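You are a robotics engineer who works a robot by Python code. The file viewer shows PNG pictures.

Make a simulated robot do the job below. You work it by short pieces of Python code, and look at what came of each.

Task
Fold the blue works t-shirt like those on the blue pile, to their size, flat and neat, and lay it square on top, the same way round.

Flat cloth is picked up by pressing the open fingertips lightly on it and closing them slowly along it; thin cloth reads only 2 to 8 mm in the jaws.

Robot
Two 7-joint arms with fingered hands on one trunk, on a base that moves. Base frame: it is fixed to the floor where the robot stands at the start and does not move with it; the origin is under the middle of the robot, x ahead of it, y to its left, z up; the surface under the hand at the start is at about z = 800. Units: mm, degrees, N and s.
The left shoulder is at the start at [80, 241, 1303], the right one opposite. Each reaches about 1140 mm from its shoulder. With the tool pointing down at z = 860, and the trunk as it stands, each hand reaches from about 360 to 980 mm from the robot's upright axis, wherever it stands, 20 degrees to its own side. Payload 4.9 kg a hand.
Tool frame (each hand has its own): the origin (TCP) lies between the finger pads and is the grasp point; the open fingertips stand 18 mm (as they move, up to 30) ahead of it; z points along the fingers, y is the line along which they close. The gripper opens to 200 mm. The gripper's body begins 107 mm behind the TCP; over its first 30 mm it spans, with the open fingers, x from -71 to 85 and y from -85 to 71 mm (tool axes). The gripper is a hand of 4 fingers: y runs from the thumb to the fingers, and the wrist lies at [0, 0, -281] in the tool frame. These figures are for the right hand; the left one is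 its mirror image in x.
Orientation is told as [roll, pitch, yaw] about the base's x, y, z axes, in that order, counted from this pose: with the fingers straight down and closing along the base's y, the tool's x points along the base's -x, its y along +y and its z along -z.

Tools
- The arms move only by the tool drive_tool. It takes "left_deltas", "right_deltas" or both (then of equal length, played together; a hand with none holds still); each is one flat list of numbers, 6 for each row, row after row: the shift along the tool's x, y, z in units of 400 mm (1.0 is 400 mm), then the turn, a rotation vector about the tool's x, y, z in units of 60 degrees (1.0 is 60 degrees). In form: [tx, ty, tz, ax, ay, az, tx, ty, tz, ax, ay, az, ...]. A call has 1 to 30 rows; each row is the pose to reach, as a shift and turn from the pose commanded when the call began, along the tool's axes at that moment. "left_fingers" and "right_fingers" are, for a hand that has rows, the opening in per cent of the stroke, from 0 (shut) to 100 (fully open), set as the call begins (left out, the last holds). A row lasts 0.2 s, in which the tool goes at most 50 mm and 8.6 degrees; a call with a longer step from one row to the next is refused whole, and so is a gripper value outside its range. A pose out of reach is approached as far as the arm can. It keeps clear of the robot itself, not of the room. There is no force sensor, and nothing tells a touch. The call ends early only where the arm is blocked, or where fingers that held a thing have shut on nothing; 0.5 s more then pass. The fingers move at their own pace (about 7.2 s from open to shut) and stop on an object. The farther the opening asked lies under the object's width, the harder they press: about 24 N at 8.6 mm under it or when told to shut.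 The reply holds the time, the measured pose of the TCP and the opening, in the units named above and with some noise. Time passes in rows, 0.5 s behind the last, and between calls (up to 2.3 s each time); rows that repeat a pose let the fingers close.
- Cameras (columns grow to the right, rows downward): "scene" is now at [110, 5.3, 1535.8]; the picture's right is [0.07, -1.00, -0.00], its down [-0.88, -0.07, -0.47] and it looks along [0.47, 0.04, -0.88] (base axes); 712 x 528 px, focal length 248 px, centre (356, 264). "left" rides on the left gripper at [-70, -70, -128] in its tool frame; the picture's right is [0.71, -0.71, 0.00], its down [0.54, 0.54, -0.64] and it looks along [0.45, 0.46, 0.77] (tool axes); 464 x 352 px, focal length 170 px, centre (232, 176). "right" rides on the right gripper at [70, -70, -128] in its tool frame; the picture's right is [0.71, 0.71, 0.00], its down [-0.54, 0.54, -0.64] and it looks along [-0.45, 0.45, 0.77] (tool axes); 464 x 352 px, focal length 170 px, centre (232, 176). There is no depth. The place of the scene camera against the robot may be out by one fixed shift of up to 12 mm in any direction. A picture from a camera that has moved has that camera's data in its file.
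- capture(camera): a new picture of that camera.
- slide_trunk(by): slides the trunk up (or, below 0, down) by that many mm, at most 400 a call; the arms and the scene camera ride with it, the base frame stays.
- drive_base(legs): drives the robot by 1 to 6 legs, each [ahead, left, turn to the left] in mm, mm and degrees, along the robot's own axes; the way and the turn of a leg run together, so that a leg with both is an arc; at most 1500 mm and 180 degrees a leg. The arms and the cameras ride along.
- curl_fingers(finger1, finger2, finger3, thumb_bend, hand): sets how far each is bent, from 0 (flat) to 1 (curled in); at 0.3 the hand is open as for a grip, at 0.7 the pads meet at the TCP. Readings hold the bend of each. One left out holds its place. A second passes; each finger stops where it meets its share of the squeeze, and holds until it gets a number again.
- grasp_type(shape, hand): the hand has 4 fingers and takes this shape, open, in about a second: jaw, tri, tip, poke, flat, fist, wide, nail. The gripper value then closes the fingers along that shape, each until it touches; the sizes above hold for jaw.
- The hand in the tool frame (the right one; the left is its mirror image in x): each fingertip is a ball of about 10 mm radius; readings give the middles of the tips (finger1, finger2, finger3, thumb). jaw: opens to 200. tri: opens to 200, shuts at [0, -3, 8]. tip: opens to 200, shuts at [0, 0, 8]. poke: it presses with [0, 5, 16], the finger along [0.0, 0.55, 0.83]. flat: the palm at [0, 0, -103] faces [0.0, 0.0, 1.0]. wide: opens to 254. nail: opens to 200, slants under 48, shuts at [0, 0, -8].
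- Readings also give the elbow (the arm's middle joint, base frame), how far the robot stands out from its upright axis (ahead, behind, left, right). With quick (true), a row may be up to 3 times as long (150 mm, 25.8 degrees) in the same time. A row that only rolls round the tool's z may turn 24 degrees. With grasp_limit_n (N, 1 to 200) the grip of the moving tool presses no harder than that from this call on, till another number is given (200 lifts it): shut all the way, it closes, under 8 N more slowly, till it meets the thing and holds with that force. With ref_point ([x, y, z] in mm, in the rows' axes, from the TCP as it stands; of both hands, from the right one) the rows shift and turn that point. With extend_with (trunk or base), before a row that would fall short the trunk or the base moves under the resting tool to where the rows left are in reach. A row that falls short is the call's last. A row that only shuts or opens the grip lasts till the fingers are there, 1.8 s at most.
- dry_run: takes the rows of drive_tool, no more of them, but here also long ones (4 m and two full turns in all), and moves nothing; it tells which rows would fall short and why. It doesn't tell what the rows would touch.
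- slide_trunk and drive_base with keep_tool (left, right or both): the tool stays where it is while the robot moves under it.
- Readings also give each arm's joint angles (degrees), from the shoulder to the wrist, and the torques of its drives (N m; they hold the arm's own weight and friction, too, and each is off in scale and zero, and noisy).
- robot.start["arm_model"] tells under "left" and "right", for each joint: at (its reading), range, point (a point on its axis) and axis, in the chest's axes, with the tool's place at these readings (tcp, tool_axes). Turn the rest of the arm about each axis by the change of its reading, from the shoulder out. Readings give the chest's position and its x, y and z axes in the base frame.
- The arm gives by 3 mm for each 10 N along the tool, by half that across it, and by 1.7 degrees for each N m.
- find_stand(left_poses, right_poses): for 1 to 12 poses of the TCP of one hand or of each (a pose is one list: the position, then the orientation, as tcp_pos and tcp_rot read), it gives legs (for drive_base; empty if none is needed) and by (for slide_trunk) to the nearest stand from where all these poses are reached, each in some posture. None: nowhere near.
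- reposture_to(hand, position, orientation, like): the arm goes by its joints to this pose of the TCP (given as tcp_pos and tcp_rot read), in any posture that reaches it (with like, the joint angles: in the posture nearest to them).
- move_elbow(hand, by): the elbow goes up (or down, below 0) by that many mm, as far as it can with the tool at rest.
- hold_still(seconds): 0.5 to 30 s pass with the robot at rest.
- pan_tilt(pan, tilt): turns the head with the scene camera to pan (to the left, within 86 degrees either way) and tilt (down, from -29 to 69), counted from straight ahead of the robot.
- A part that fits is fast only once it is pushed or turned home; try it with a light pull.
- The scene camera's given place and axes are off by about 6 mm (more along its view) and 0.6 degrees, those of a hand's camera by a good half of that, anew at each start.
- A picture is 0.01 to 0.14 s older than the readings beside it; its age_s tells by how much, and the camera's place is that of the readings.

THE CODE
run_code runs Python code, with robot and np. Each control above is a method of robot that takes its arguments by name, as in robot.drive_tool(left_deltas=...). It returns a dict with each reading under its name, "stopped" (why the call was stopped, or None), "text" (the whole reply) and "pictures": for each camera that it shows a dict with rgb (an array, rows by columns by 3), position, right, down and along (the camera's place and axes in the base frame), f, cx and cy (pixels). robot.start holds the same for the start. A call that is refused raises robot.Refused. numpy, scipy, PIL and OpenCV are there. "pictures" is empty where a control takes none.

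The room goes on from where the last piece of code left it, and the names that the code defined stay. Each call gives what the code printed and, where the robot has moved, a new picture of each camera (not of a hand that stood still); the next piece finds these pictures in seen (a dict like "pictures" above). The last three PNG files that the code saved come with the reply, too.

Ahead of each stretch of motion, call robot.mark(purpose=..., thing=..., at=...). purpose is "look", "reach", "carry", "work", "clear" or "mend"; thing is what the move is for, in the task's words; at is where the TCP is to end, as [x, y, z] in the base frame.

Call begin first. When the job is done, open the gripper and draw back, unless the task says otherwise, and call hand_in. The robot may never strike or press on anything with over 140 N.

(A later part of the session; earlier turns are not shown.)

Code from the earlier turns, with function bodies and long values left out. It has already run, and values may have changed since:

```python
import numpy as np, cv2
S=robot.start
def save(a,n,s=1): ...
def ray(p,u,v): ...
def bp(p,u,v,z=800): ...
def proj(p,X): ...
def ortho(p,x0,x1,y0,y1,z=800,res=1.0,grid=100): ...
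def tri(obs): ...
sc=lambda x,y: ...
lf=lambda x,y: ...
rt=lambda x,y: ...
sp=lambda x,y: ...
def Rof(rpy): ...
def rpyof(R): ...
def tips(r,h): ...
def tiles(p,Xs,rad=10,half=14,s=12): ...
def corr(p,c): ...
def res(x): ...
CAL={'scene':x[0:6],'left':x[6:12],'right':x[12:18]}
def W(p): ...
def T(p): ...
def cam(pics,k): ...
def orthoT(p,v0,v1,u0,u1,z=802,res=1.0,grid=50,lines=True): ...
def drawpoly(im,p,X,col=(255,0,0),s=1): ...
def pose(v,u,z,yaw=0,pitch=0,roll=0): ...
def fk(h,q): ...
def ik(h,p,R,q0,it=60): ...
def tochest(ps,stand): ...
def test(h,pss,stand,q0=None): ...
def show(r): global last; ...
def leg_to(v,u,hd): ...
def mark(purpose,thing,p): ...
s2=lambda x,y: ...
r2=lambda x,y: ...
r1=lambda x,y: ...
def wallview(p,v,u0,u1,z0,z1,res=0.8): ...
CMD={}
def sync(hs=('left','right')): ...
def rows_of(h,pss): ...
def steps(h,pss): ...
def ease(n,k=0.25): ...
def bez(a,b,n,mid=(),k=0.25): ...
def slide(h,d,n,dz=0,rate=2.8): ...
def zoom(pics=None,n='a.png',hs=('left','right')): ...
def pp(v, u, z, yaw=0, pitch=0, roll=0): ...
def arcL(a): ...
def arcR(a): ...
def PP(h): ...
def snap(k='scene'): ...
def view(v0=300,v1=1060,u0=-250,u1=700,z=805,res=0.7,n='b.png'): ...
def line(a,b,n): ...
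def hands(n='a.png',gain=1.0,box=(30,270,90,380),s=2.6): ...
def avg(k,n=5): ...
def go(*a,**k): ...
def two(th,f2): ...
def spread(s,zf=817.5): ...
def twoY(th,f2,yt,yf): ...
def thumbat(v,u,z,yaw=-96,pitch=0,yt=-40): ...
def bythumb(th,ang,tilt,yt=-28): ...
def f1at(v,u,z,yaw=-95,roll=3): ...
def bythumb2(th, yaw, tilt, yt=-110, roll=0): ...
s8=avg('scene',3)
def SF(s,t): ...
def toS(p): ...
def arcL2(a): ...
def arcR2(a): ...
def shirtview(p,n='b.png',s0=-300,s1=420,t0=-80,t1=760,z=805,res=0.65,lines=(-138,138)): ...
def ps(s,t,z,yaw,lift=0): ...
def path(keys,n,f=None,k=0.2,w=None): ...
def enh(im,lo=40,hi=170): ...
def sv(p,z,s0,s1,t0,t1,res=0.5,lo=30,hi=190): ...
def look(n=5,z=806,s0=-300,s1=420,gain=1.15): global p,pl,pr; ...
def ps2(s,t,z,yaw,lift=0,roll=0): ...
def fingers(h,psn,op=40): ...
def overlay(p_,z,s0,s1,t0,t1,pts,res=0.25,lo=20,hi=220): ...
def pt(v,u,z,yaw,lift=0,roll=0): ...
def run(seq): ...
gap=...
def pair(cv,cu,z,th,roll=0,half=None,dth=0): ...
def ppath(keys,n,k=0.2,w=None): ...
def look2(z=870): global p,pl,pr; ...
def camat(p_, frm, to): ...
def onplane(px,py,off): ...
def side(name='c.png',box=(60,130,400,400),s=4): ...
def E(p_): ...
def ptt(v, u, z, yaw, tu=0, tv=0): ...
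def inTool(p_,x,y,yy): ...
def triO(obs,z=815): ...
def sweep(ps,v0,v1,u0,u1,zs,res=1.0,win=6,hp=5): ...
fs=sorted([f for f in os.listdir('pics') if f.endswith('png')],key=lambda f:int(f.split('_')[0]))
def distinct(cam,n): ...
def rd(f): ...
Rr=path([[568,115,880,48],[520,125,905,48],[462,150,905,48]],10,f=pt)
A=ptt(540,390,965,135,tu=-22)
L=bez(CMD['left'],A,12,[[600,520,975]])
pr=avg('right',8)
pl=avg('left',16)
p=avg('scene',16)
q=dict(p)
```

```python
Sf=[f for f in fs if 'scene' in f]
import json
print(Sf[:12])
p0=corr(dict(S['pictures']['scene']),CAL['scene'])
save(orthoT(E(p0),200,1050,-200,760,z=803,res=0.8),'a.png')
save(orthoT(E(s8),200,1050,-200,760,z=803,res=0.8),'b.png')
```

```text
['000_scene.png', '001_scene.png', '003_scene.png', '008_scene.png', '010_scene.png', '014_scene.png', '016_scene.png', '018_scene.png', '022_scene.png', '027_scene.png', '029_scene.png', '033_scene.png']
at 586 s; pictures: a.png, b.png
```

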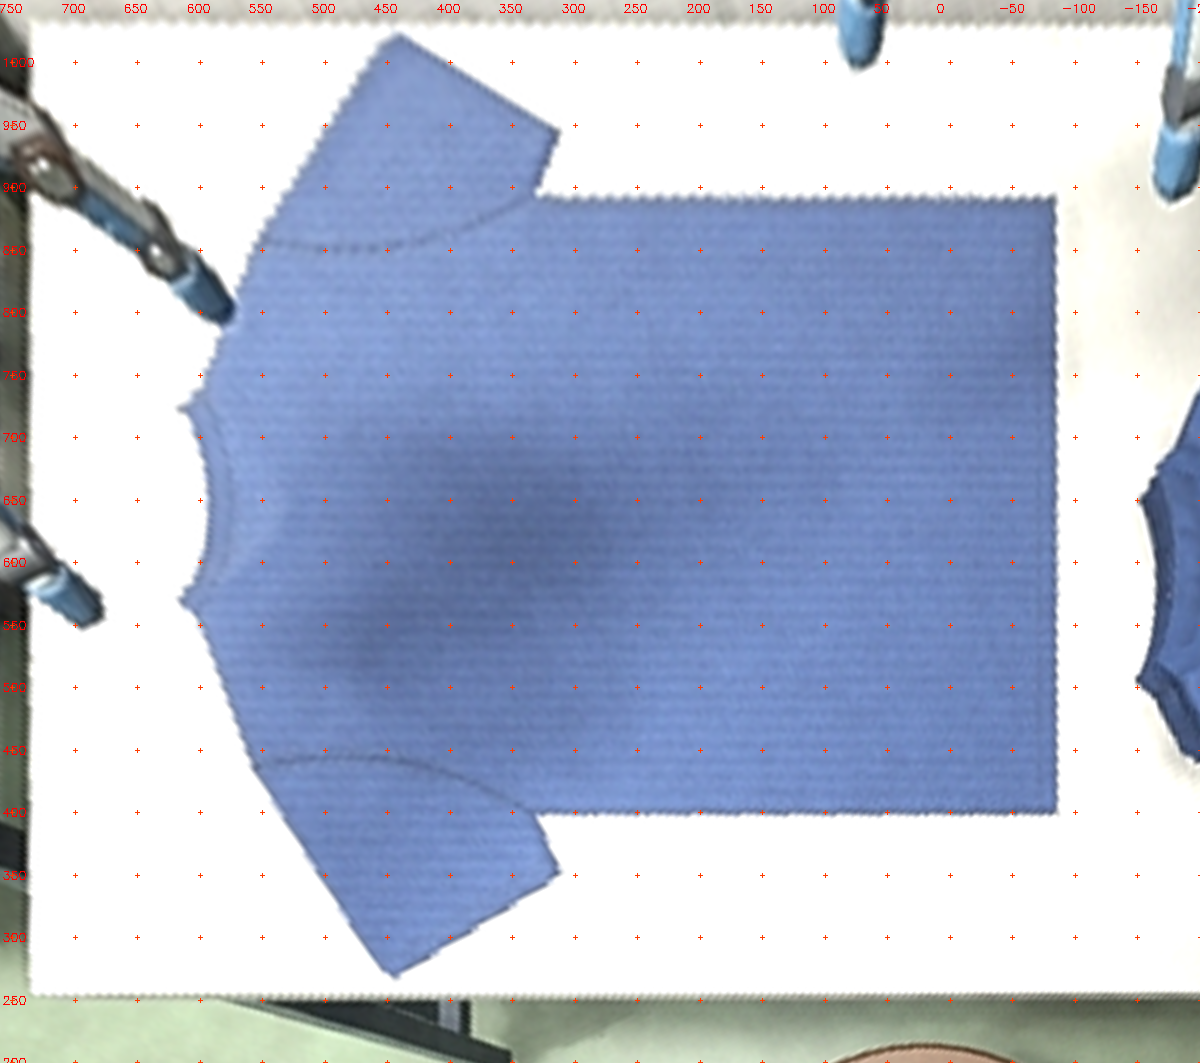

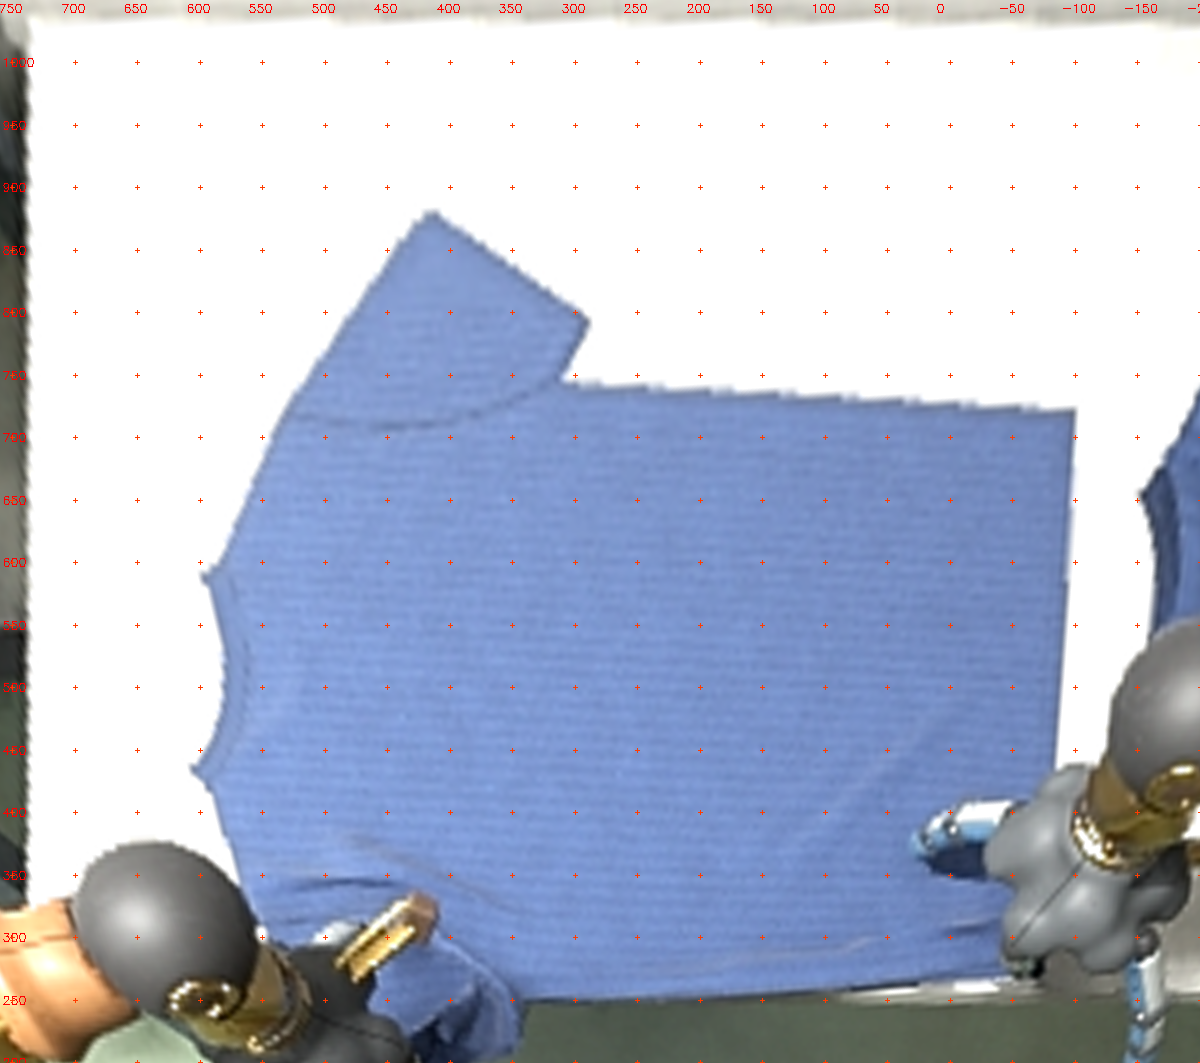

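```python
mark('mend','near sleeve',[398,162,912])
Rr=path([[462,150,905,48],[430,156,918,54],[398,162,912,60]],7,f=pt)
L=bez(CMD['left'],ptt(450,400,935,140,tu=-8),7)
print(gap(L[-1],Rr[-1],80))
r=go(L=L,Rr=Rr,lf=70)
pl=avg('left',8);pr=avg('right',6);p=avg('scene',8)
save(enh(pl['rgb'][60:260,120:340],30,220),'a.png',5.5)
save(enh(pr['rgb'][30:260,100:330],10,170),'b.png',4.5)
save(enh(p['rgb'][220:330,340:480],10,170),'c.png',8)
```

```text
91.0
t 588.3 stopped None base [ 22. 370.] -6.2 chest z 1415.9
  left [449.6 401.2 942.4] [  6.    5.3 140.2] w 69.8 q [42, 85, -120, 135, 62, -66, -24]
  right [398.2 160.7 918.4] [ 0.  -0.2 60. ] w 0.0 q [45, 90, -128, 138, 59, -66, -57]
   left err [-0.4  0.1 -0.5] tips [-0.3, 44.6, 7.9] [0.2, -43.8, 8.3] tau [-0.49, 23.91, 13.61, 8.76, -0.12, 0.02, -0.51]
   right err [ 0.2 -1.3 -1.6] tips [-1.8, 7.7, 12.1] [0.2, -8.9, 11.0] tau [-0.33, 22.38, 11.18, 3.07, -0.05, -0.01, 0.08]
at 590 s; pictures: scene, right, left, a.png, b.png, c.png
```

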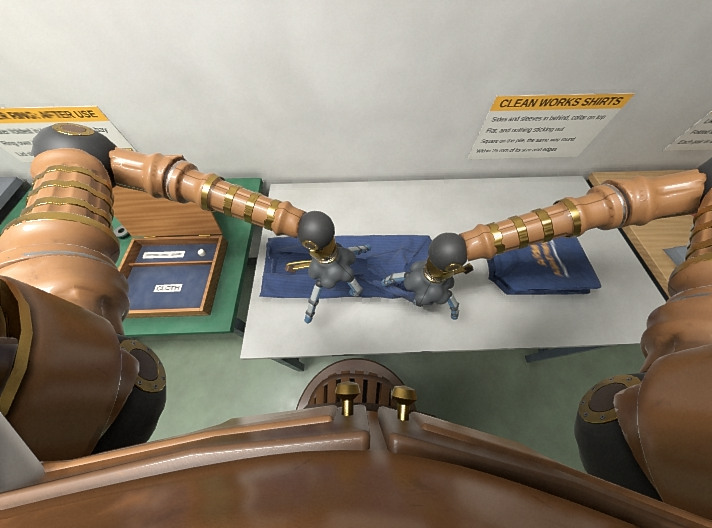

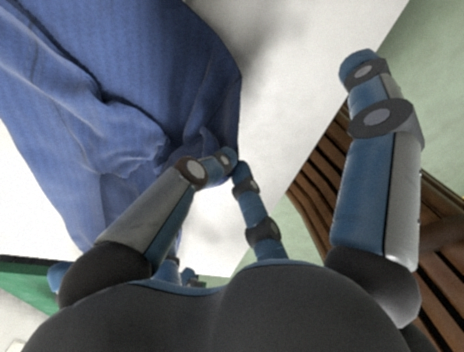

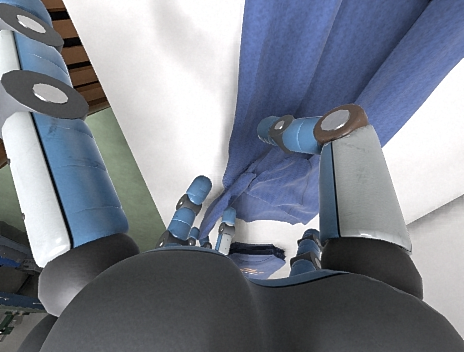

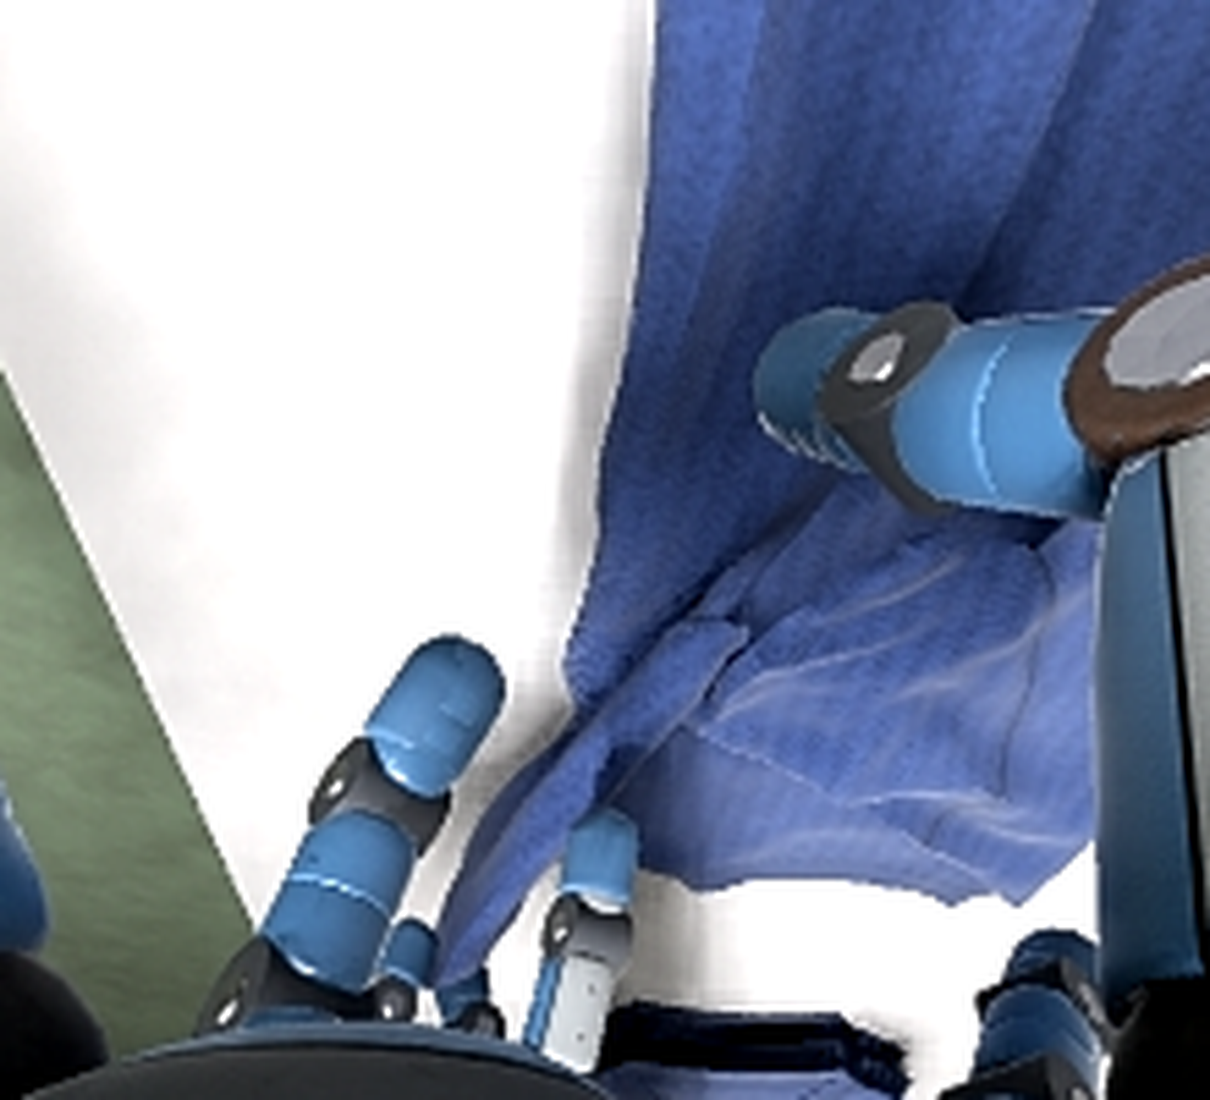

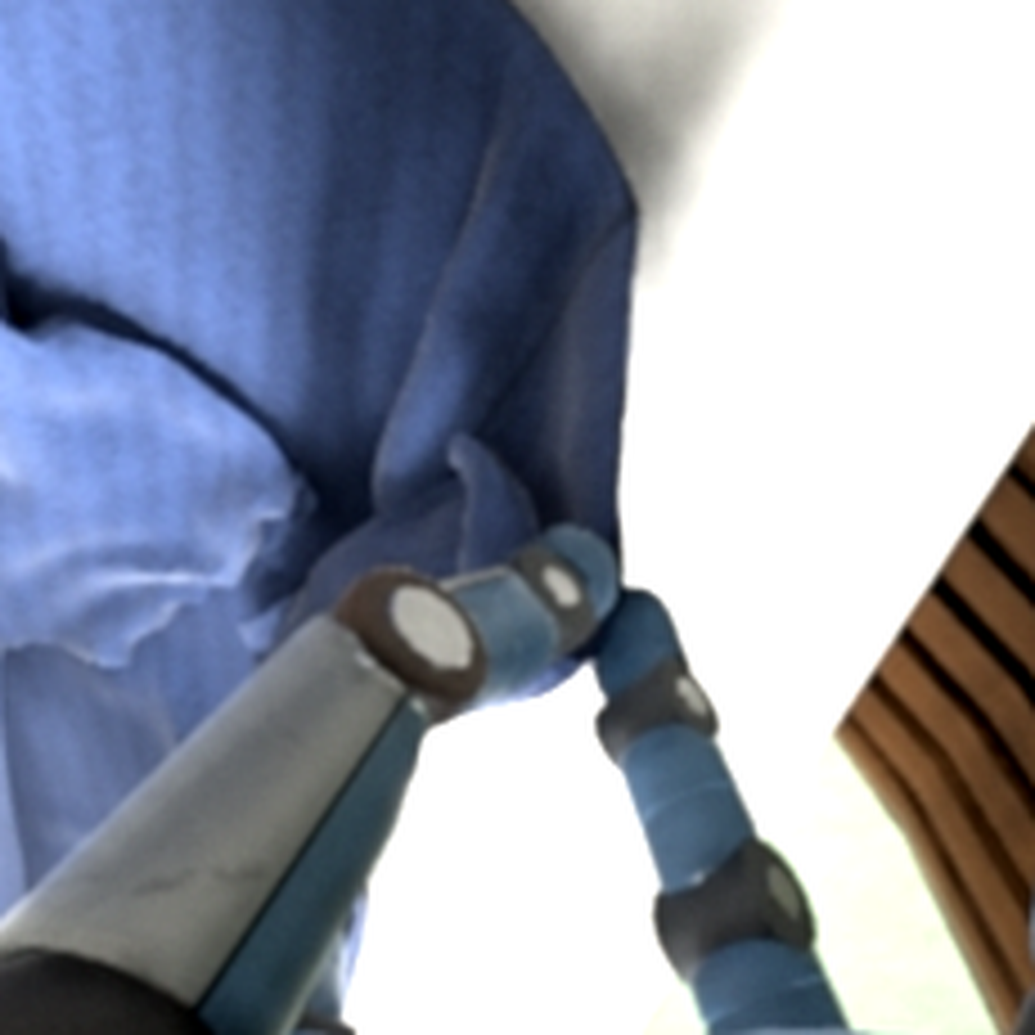

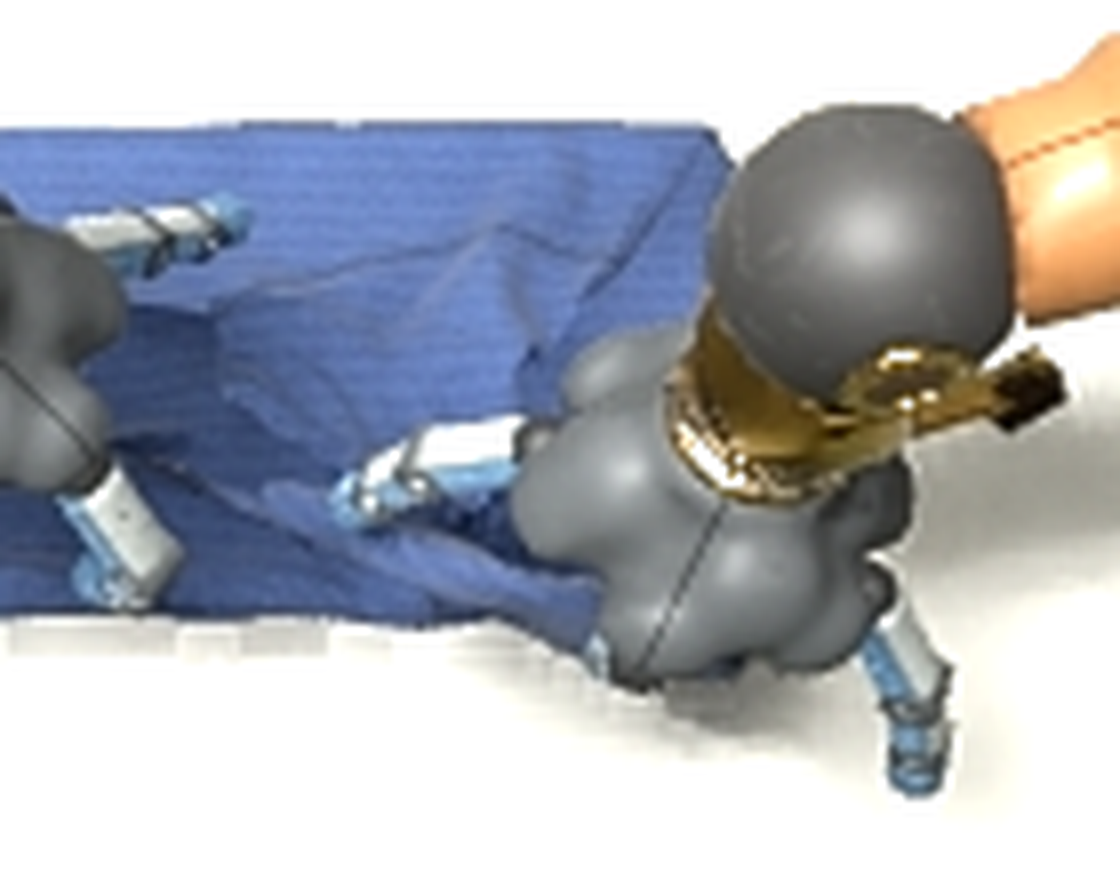

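```python
X,e=tri([(pl,255.5,174.5),(p,373.1,280.9)]);print('lower corner',T(X).round(),e,np.linalg.norm(T(X)-[398,161,908]))
for z in (830,845,860,875,890): print(z,'shoulder pt',T(bp(pr,241.8,76.7,z)).round(),'hang tip',T(bp(pr,201.6,127.8,z)).round(), proj(pl,bp(pr,201.6,127.8,z)).round())
pl=avg('left',14);pr=avg('right',14)
save(enh(pl['rgb'][150:255,185:290],50,190),'a.png',10)
save(enh(pr['rgb'][0:200,110:270],20,140),'b.png',6)
q=dict(p);q['rgb']=enh(p['rgb'],20,150)
save(orthoT(q,380,760,20,420,z=812,res=0.4),'c.png')
```

```text
lower corner [500. 291. 847.] [array([-0.7, -0.4]), array([ 0. , -0.4])] 175.73640069828062
830 shoulder pt [406.  97. 830.] hang tip [441. 167. 830.] [221. 202.]
845 shoulder pt [408.  94. 845.] hang tip [440. 160. 845.] [220. 209.]
860 shoulder pt [409.  92. 860.] hang tip [439. 153. 860.] [219. 216.]
875 shoulder pt [410.  90. 875.] hang tip [438. 146. 875.] [218. 223.]
890 shoulder pt [412.  88. 890.] hang tip [437. 138. 890.] [217. 231.]
at 590 s; pictures: a.png, b.png, c.png
```

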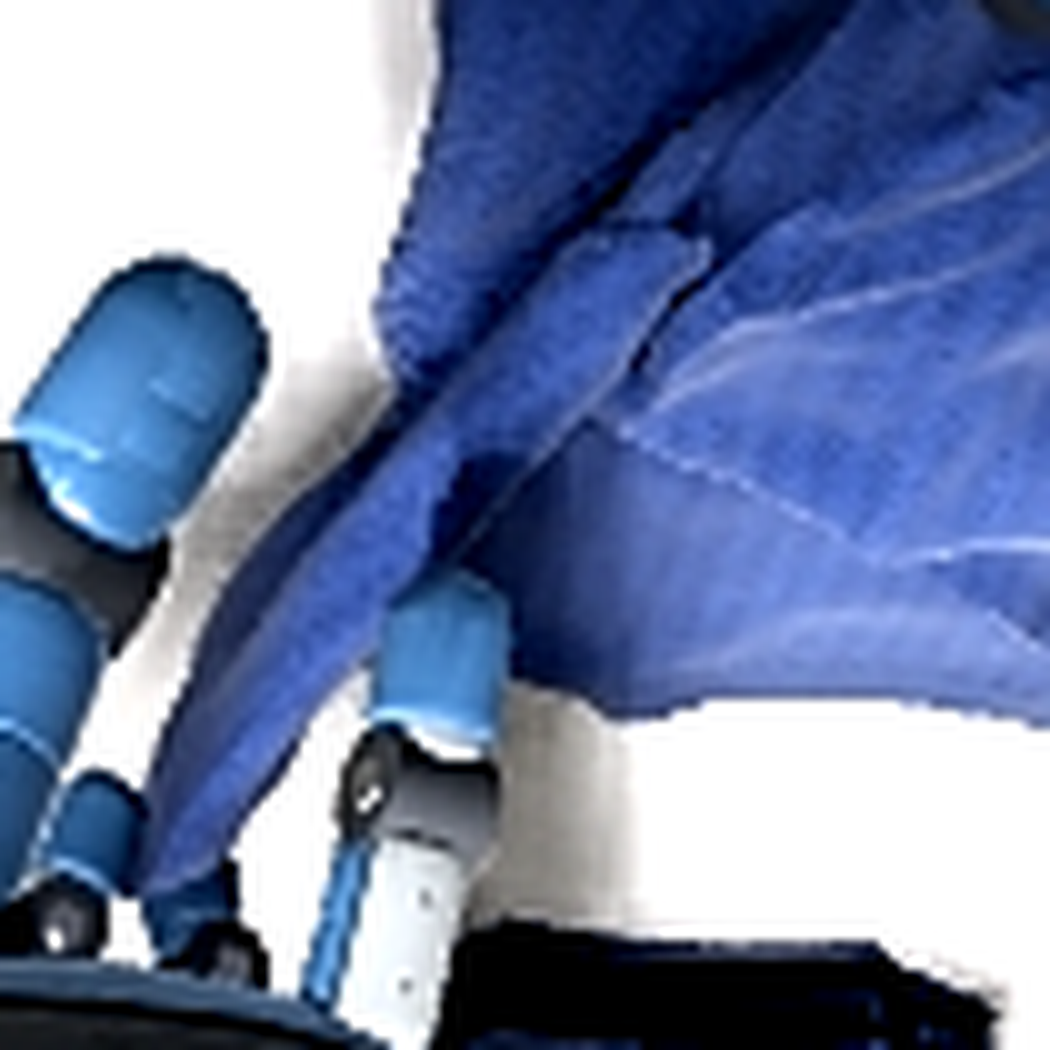

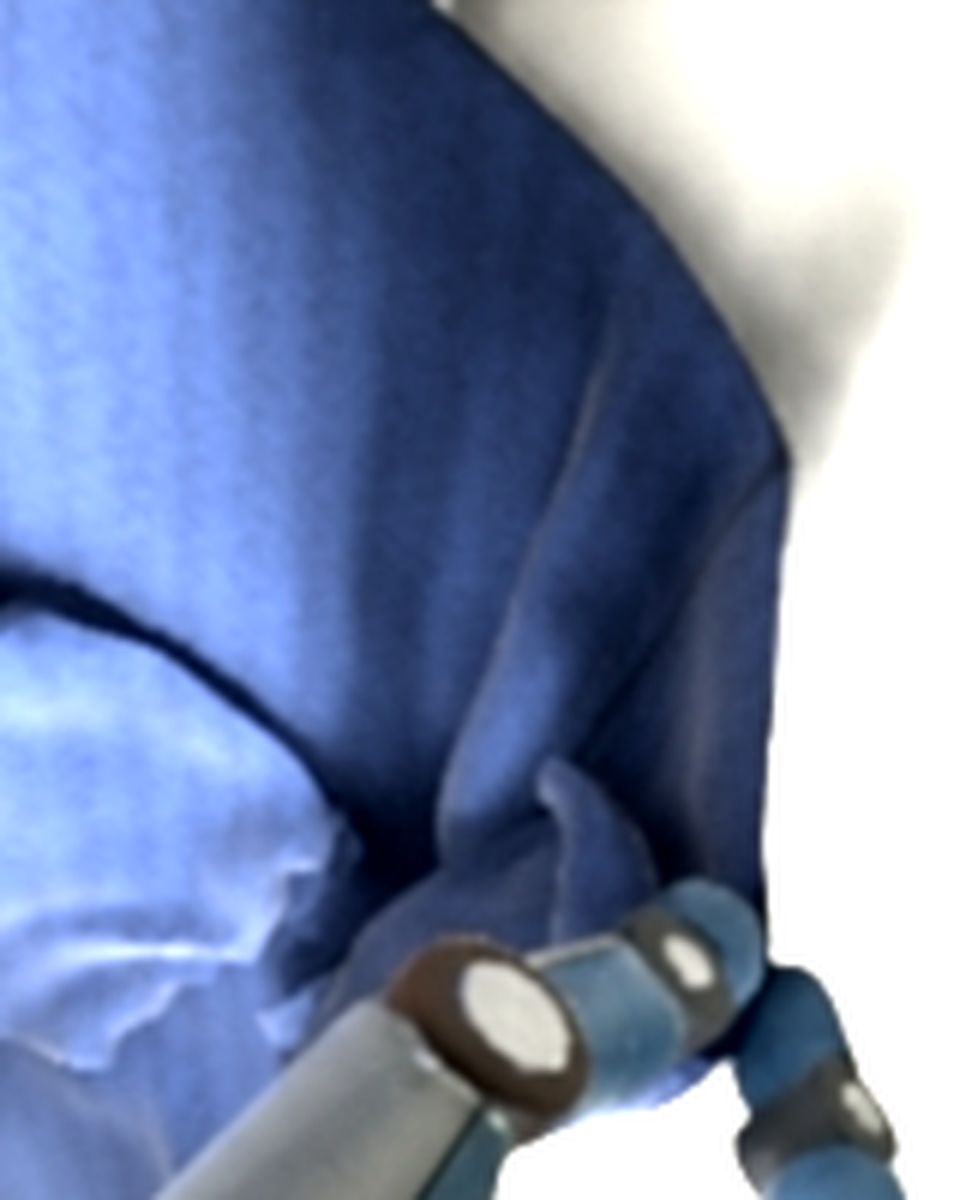

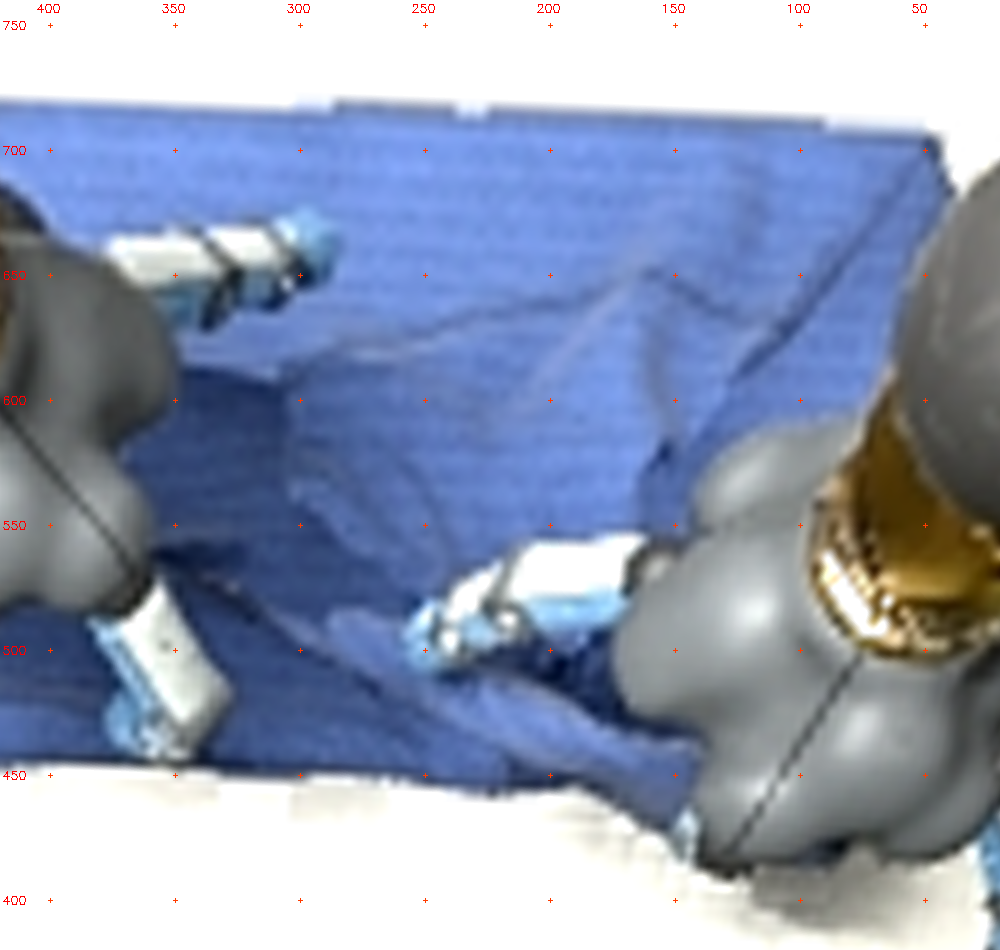

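```python
qa=dict(pr);qa['rgb']=enh(pr['rgb'],20,170)
qb=dict(pl);qb['rgb']=enh(pl['rgb'],40,210)
qc=dict(p);qc['rgb']=enh(p['rgb'],20,150)
save(np.hstack([orthoT(x,430,750,30,330,z=815,res=0.48) for x in (qa,qb,qc)]),'a.png')
for pair_ in ([pr,pl],[pr,p],[pl,p]):
    Z,Cc=sweep(pair_,480,720,60,320,np.arange(798,850,1.0),win=8,hp=8)
    print('    ',np.arange(310,60,-10))
    for v in range(710,480,-10):
        print(v,' '.join('%3d'%(Z[720-v,320-u]-800) if Cc[720-v,320-u]>0.6 else '  .' for u in range(310,60,-10)))
```

```text
[310 300 290 280 270 260 250 240 230 220 210 200 190 180 170 160 150 140 130 120 110 100  90  80  70]
710   .   .   .   .   .   .   .   .   .   .   .   .   .   .   .   .   .   .   .   .   .   .   .   .   .
700   .   .   .   .   .   .   .   .   .   .   .   .   .   .   .   .   .   .   .   .   .   .   .   .   .
690   .   .   .   .   .   .   .   .   .   .   .   .   .   .   .   .   .   .   .   .   .   .   .   .   .
680   .   .   .   .   .   .   .   .   .   .   .   .   .   .   .   .   .   .   .   .   .   .   .   .   .
670   .   .   .   .   .   .   .   .   .   .   .   .   .   .   .   .   .   .   .   .   .   .   .   .   .
660   .   .   .   .   .   .   .   .   .   .   .   .   .   .   .   .   .   .   .   .   .   .   .   .   .
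650   .   .   .   .   .   .   .   .   .   .   .   .   .   .   .   .   .   .   .   .   .   .   .   .   .
640   .   .   .   .   .   .   .   .   .   .   .   .   .   .   .   .   .   .   .   .   .   .   .   .   .
630   .   .   .   .   .   .   .   .   .   .   .   .   .   .   .   .   .   .   .   .   .   .   .   .   .
620   .   .   .   .   .   .   .   .   .   .   .   .   .   .   .   .   .   .   .   .   .   .   .   .   .
610   .   .   .   .   .   .   .   .   .   .   .   .   .   .  32   .   .   .   .   .   .   .   .   .   .
600   .   .   .   .   .   .   .   .   .   .   .   .   .   .   .  31   .   .   .   .   .   .   .   .   .
590   .   .   .   .   .   .   .   .   .   .   .   .   .   .   .   .   .   .   .   .   .   .   .   .   .
580   .   .   .   .   .   .   .   .   .   .   .   .   .   .   .   .   .   .   .   .   .   .   .   .   .
570   .   .   .   .   .   .   .   .   .   .   .   .   .   .   .   .   .   .   .   .   .   .   .   .   .
560   .   .   .   .   .  22  22   .   .   .   .   .   .   .   .   .   .   .   .   .   .   .   .   .   .
550   .   .   .   .   .  23  23  23   .   .   .   .   .   .   .   .   .   .   .   .   .   .   .   .   .
540   .   .   .   .   .   .   .   .   .   .   .   .   .   .   .   .   .   .   .   .   .   .   .   .   .
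530   .   .   .   .   .   .   .   .   .   .   .   .   .   .   .   .   .   .   .   .   .   .   .   .   .
520   .   .   .   .   .   .   .   .   .   .   .   .   .   .   .   .   .   .   .   .   .   .   .   .   .
510   .   .   .   .   .   .   .   .   .   .   .   .   .   .   .   .   .   .   .   .   .   .   .   .   .
500  29   .   .   .   .   .   .   .   .   .   .   .   .   .   .   .   .  23   .   .   .   .   .   .   .
490   .   .   .   .   .   .   .   .   .   .  47  48   .  43   .   .  25  18  11   6   1   .   .   .   .
     [310 300 290 280 270 260 250 240 230 220 210 200 190 180 170 160 150 140 130 120 110 100  90  80  70]
710  14  14  13  13  12  11   .   .   .   .   .   .   .   .   .   .   .   .   .   .   .   .   .   .   .
700  15  14  14  14  13   .   .   .   .   .   .   .   .   .   .   .   .   .   .   .   .   .   .   .   .
690   .   .   .   .   .   .   .   .   .   .   .   .   .   .   .   .   .   .   .   .   .   .   .   .   .
680   .   .   .   .   .   .   .   .   .   .   .   .   .   .   .   .   .   .   .   .   .   .   .   .   .
670   .   .   .   .   .   .  -2   .   .   .   .   .   .   .   .   .   .   .   .   .   .   .   .   .   .
660   .   .   .   .   .   .   0   .   .   2   .   .   .   .   .   .   .   .   .   .   .   .   .   .   .
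650   .   .   .   .   .   .   .   .   .   3   2   .   .   .   .   .   .   .   .   .   .   .   .   .   .
640   .   .   .   .   .   6   7   .   .   4   4   .   .   .   .   .   .   .   .   .   .   .   .   .   .
630   .   .   .   .   .   7   8   8   .   .   .   .   .   .   .   .   .   .   .   5   .   .   .   .   .
620   .   .   .   .   7   8   8   9   .   .   .  10   .   .   .   .   .   .   .   6   5   .   .   .   .
610   .   .   .   6   6   .   .   .   .   .  11  11   .   .  30  25   .   .   .   .   6   .   .   .   .
600  11   .   .   .   .   .   .   .   .  11  11  11   .   .  28  24  18  15   .   .   .   .   .   .   .
590  10  10   .   .   .   .   .   .   .   .   .   .   .   .  27  26   .  15   .   .   .   .   .   .   .
580   .   .   .   .   .   .   .   .   .   .   .   .   .  27  27   .   .   .   .   .   .   .   .   .   .
570   .   .   .   .  15  16  16  17   .   .   .   .   .  27  27   .   .   .   .   .   .   .   .   .  -2
560  13  13  13  14  14  16  17  17   .   .   .   .   .   .   .   .   .   .   .   .   .   .   .   .   .
550  13  13  12  12  14  16  18  18   .   .   .   .   .   .   .   .   .   .   .   .   .   .   .   .   .
540   .  11  11  11  14   .   .   .   .   .   .   .   .   .   .   .   .   .   .   .   .   .   .   .   .
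530   .   .   .   .   .   .   .   .   .   .   .   .   .   .  15  16   .   .   .   .   .   .   .   .   .
520   .   .   .   .   .   .   .   .   .   .   .   .   .   .   .  16   .   .   .   .   .   .   .   .   .
510   .   .   .   .   .   .   .   .   .   .   .   .   .   .   .   .   .   .   .   .   .   .   .   .   .
500   .   .   .   .   .   .   .   .   .   .   .   .   .   .   .   .  21   .   .   .   .   .   .   .   .
490   .   .   .   .   .   .   .   .   .   .   .   .   .   .   .   .  26  22  18   4   .   .   .   .   .
     [310 300 290 280 270 260 250 240 230 220 210 200 190 180 170 160 150 140 130 120 110 100  90  80  70]
710   .   .   .   .   .   .   .   .   .   .   .   .   .   .   .   .   .   .   .   .   .  20  20  20  19
700   .   .   .   .   .   .   .   .   .   .   .   .   .   .   .   .   .   .   .   .  21  21  21  20  19
690   .   .   .   .   .   .   .   .   .   .   .   .   .   .   .   .   .   .   .   .  22  21  21  20  17
680   .   .   .   .   .   .   .   .   .   .   .   .   .   .   .   .   .   .   .   .   .   .   .   .   .
670   .   .   .   .   .   .   .   .   .   .   .   .   .   .   .   .   .   .   .   .   .   .   .   .   .
660   .   .   .   .   .   .   .   .   .   .   .   .   .   .   .   .   .   .   .   .   .   .   .   .   .
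650   .   .   .   .   .   .   .   .   .   .  11  11  12   .   .   .   .   .   .   .   .   .   .   .   .
640   .   .   .   .   .   .   .   9  10  13  13  12  12   .   .   .   .   .   .   .   .   .  37  37   .
630   .   .   .   .   .   .  16  13  13  20  21  22   .   .   .   .   .   .   .   .   .  38   9   .   .
620   .   .   .   .   .  22  21  18  40  30  28   .   .   .   .   .   .   .   .   .   .   9   9   .   .
610  16  16  17  21  22   .  48  43  40   .   .   .   .   .   .   .   .   .   .   .   .   .   .   .   .
600  16  15  15  20   .   .   .   .   .   .   .   .   .  33  32   .   .   .   .   .   .   .   .   .   .
590  16  14   .   .   .   .   .   .   .   .   .   .   .   .   .   .   .   .   .   .   .   .   .   .   .
580   .   .   .   .   .   .   .   .   .   .   .   .   .   .   .   .   .   .   .   .   .   .   .   .   .
570   .   .   .   .   .   .   .   .   .   .   .  29   .   .   .   .   .   .   .   .   .   .   .   .   .
560   .  17   .   .   .   .   .   .   .  32   .   .   .   .   .   .   .   .   .   .   .   .   .   .   .
550   .  17  17   .   .   .   .   .   .   .   .   .   .   .   .   .   .   .   .   .   .   .   .   .   .
540   .  18   .   .   .   .   .   .   .   .   .   .   .   .   .   .   .   .   .   .   .   .   .   .   .
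530   .   .   .   .   .   .   .   .   .   .   .   .   .   .   .   .   .   .   .   .   .   .   .   .   .
520   .   .   .   .   .   .   .   .   .   .   .   .   .   .   .   .   .   .   .   1   .   .   .   .   .
510   .   .   .   .   .   .   .   .   .   .   .   .   .   .   .   .   .   .   .   .   .   .   .   .   .
500  33   .   .   .   .   .   .   .   .   .   .   .   .   .   .   .   .   .   .   .   .   .   .   .   .
490  34  34  32   .   .   .   .   .   .   .   .   .   .   .   .   .   .  21  14   .   .   .   .   .   .
at 590 s; pictures: a.png
```

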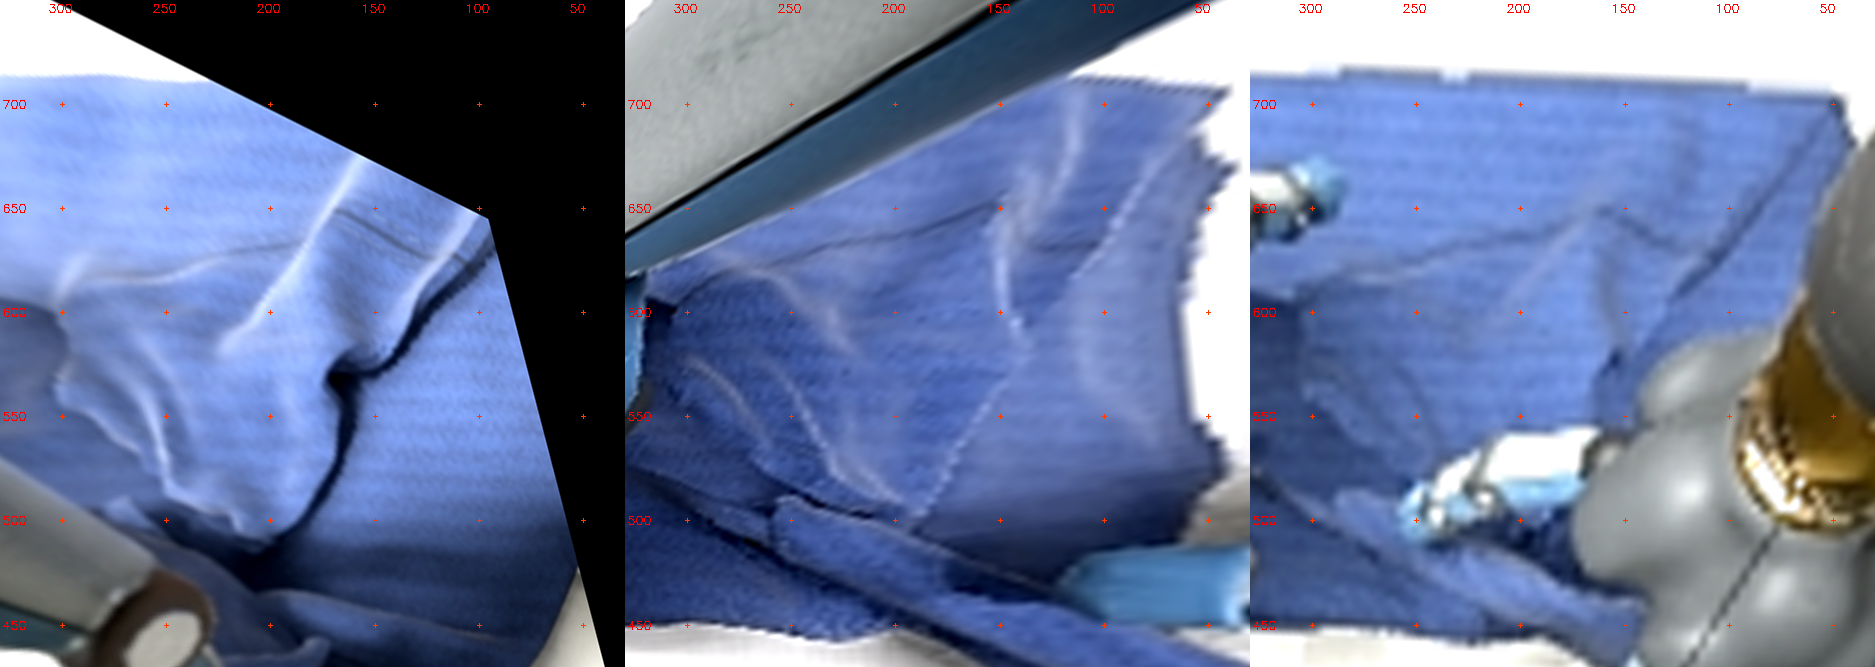

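```python
A=ptt(556,182,868,100,tv=-22)
B=ptt(525,160,821,100,tv=-22)
L=bez(CMD['left'],A,15,[[600,400,960],[640,220,930]])
print(steps('left',L),[gap(x,CMD['right'],40) for x in L],gap(B,CMD['right'],10),gap(ptt(548,180,821,100,tv=-22),CMD['right'],10))
go(L=L+line(A,B,3),dry=True)
```

```text
(np.float64(28.0), np.float64(3.7)) [np.float64(95.0), np.float64(91.0), np.float64(86.0), np.float64(81.0), np.float64(79.0), np.float64(80.0), np.float64(85.0), np.float64(91.0), np.float64(100.0), np.float64(109.0), np.float64(114.0), np.float64(101.0), np.float64(92.0), np.float64(86.0), np.float64(83.0)] 70.0 94.0
[(np.float64(28.0), np.float64(3.7))]
every row is in reach
left fingertips at the last pose, as now bent (base frame): [[586.0, 89.0, 849.0], [505.0, -42.0, 837.0], [521.0, -193.0, 828.0], [587.0, -58.0, 804.0]]
at 590 s; pictures: scene
```

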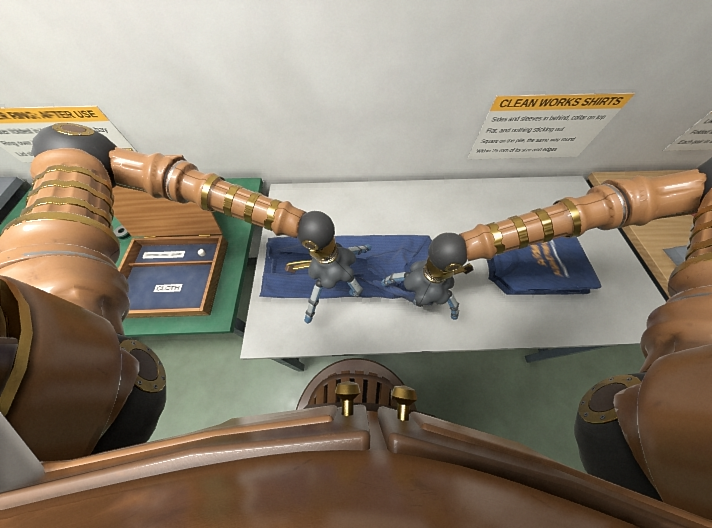

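```python
A=ptt(536,182,862,93,tv=-22)
L=bez(CMD['left'],A,15,[[610,400,960],[650,200,940]])
print(steps('left',L),min(gap(x,CMD['right'],40) for x in L))
mark('mend','far sleeve',[536,182,862])
r=go(L=L,lf=14)
pl2=avg('left',10)
save(enh(pl2['rgb'],20,200),'a.png',3)
qb=dict(pl2);qb['rgb']=enh(pl2['rgb'],20,190)
save(orthoT(qb,430,750,30,330,z=818,res=0.33),'b.png')
print(r['left_fingertips'],T(pl2['position']))
```

```text
(np.float64(29.8), np.float64(4.2)) 72.0
t 593.6 stopped None base [ 22. 370.] -6.2 chest z 1416.2
  left [538.6 182.3 868.3] [22.  -1.1 92.7] w 13.3 q [6, 75, -109, 78, 101, -73, -101]
  right [398.1 159.9 918.2] [ 0.  -0.2 60. ] w 0.0 q [45, 90, -128, 138, 59, -66, -56]
   left err [-0.4  0.3 -1.1] tips [0.7, 16.2, 7.6] [0.0, -16.8, 8.6] tau [-0.61, 32.72, 15.56, 6.13, 0.56, -0.47, -0.27]
   right err [ 0.1 -2.1 -1.8] tips [-1.8, 7.7, 12.1] [0.2, -8.9, 11.0] tau [0.81, 21.91, 10.99, 4.6, -0.05, 0.09, -0.11]
[[-143.8, 0.6, -11.4], [0.7, 16.2, 7.6], [145.7, -0.4, -12.9], [0.0, -16.8, 8.6]] [646.20478432 254.18309432 962.74349139]
at 594 s; pictures: scene, left, a.png, b.png
```

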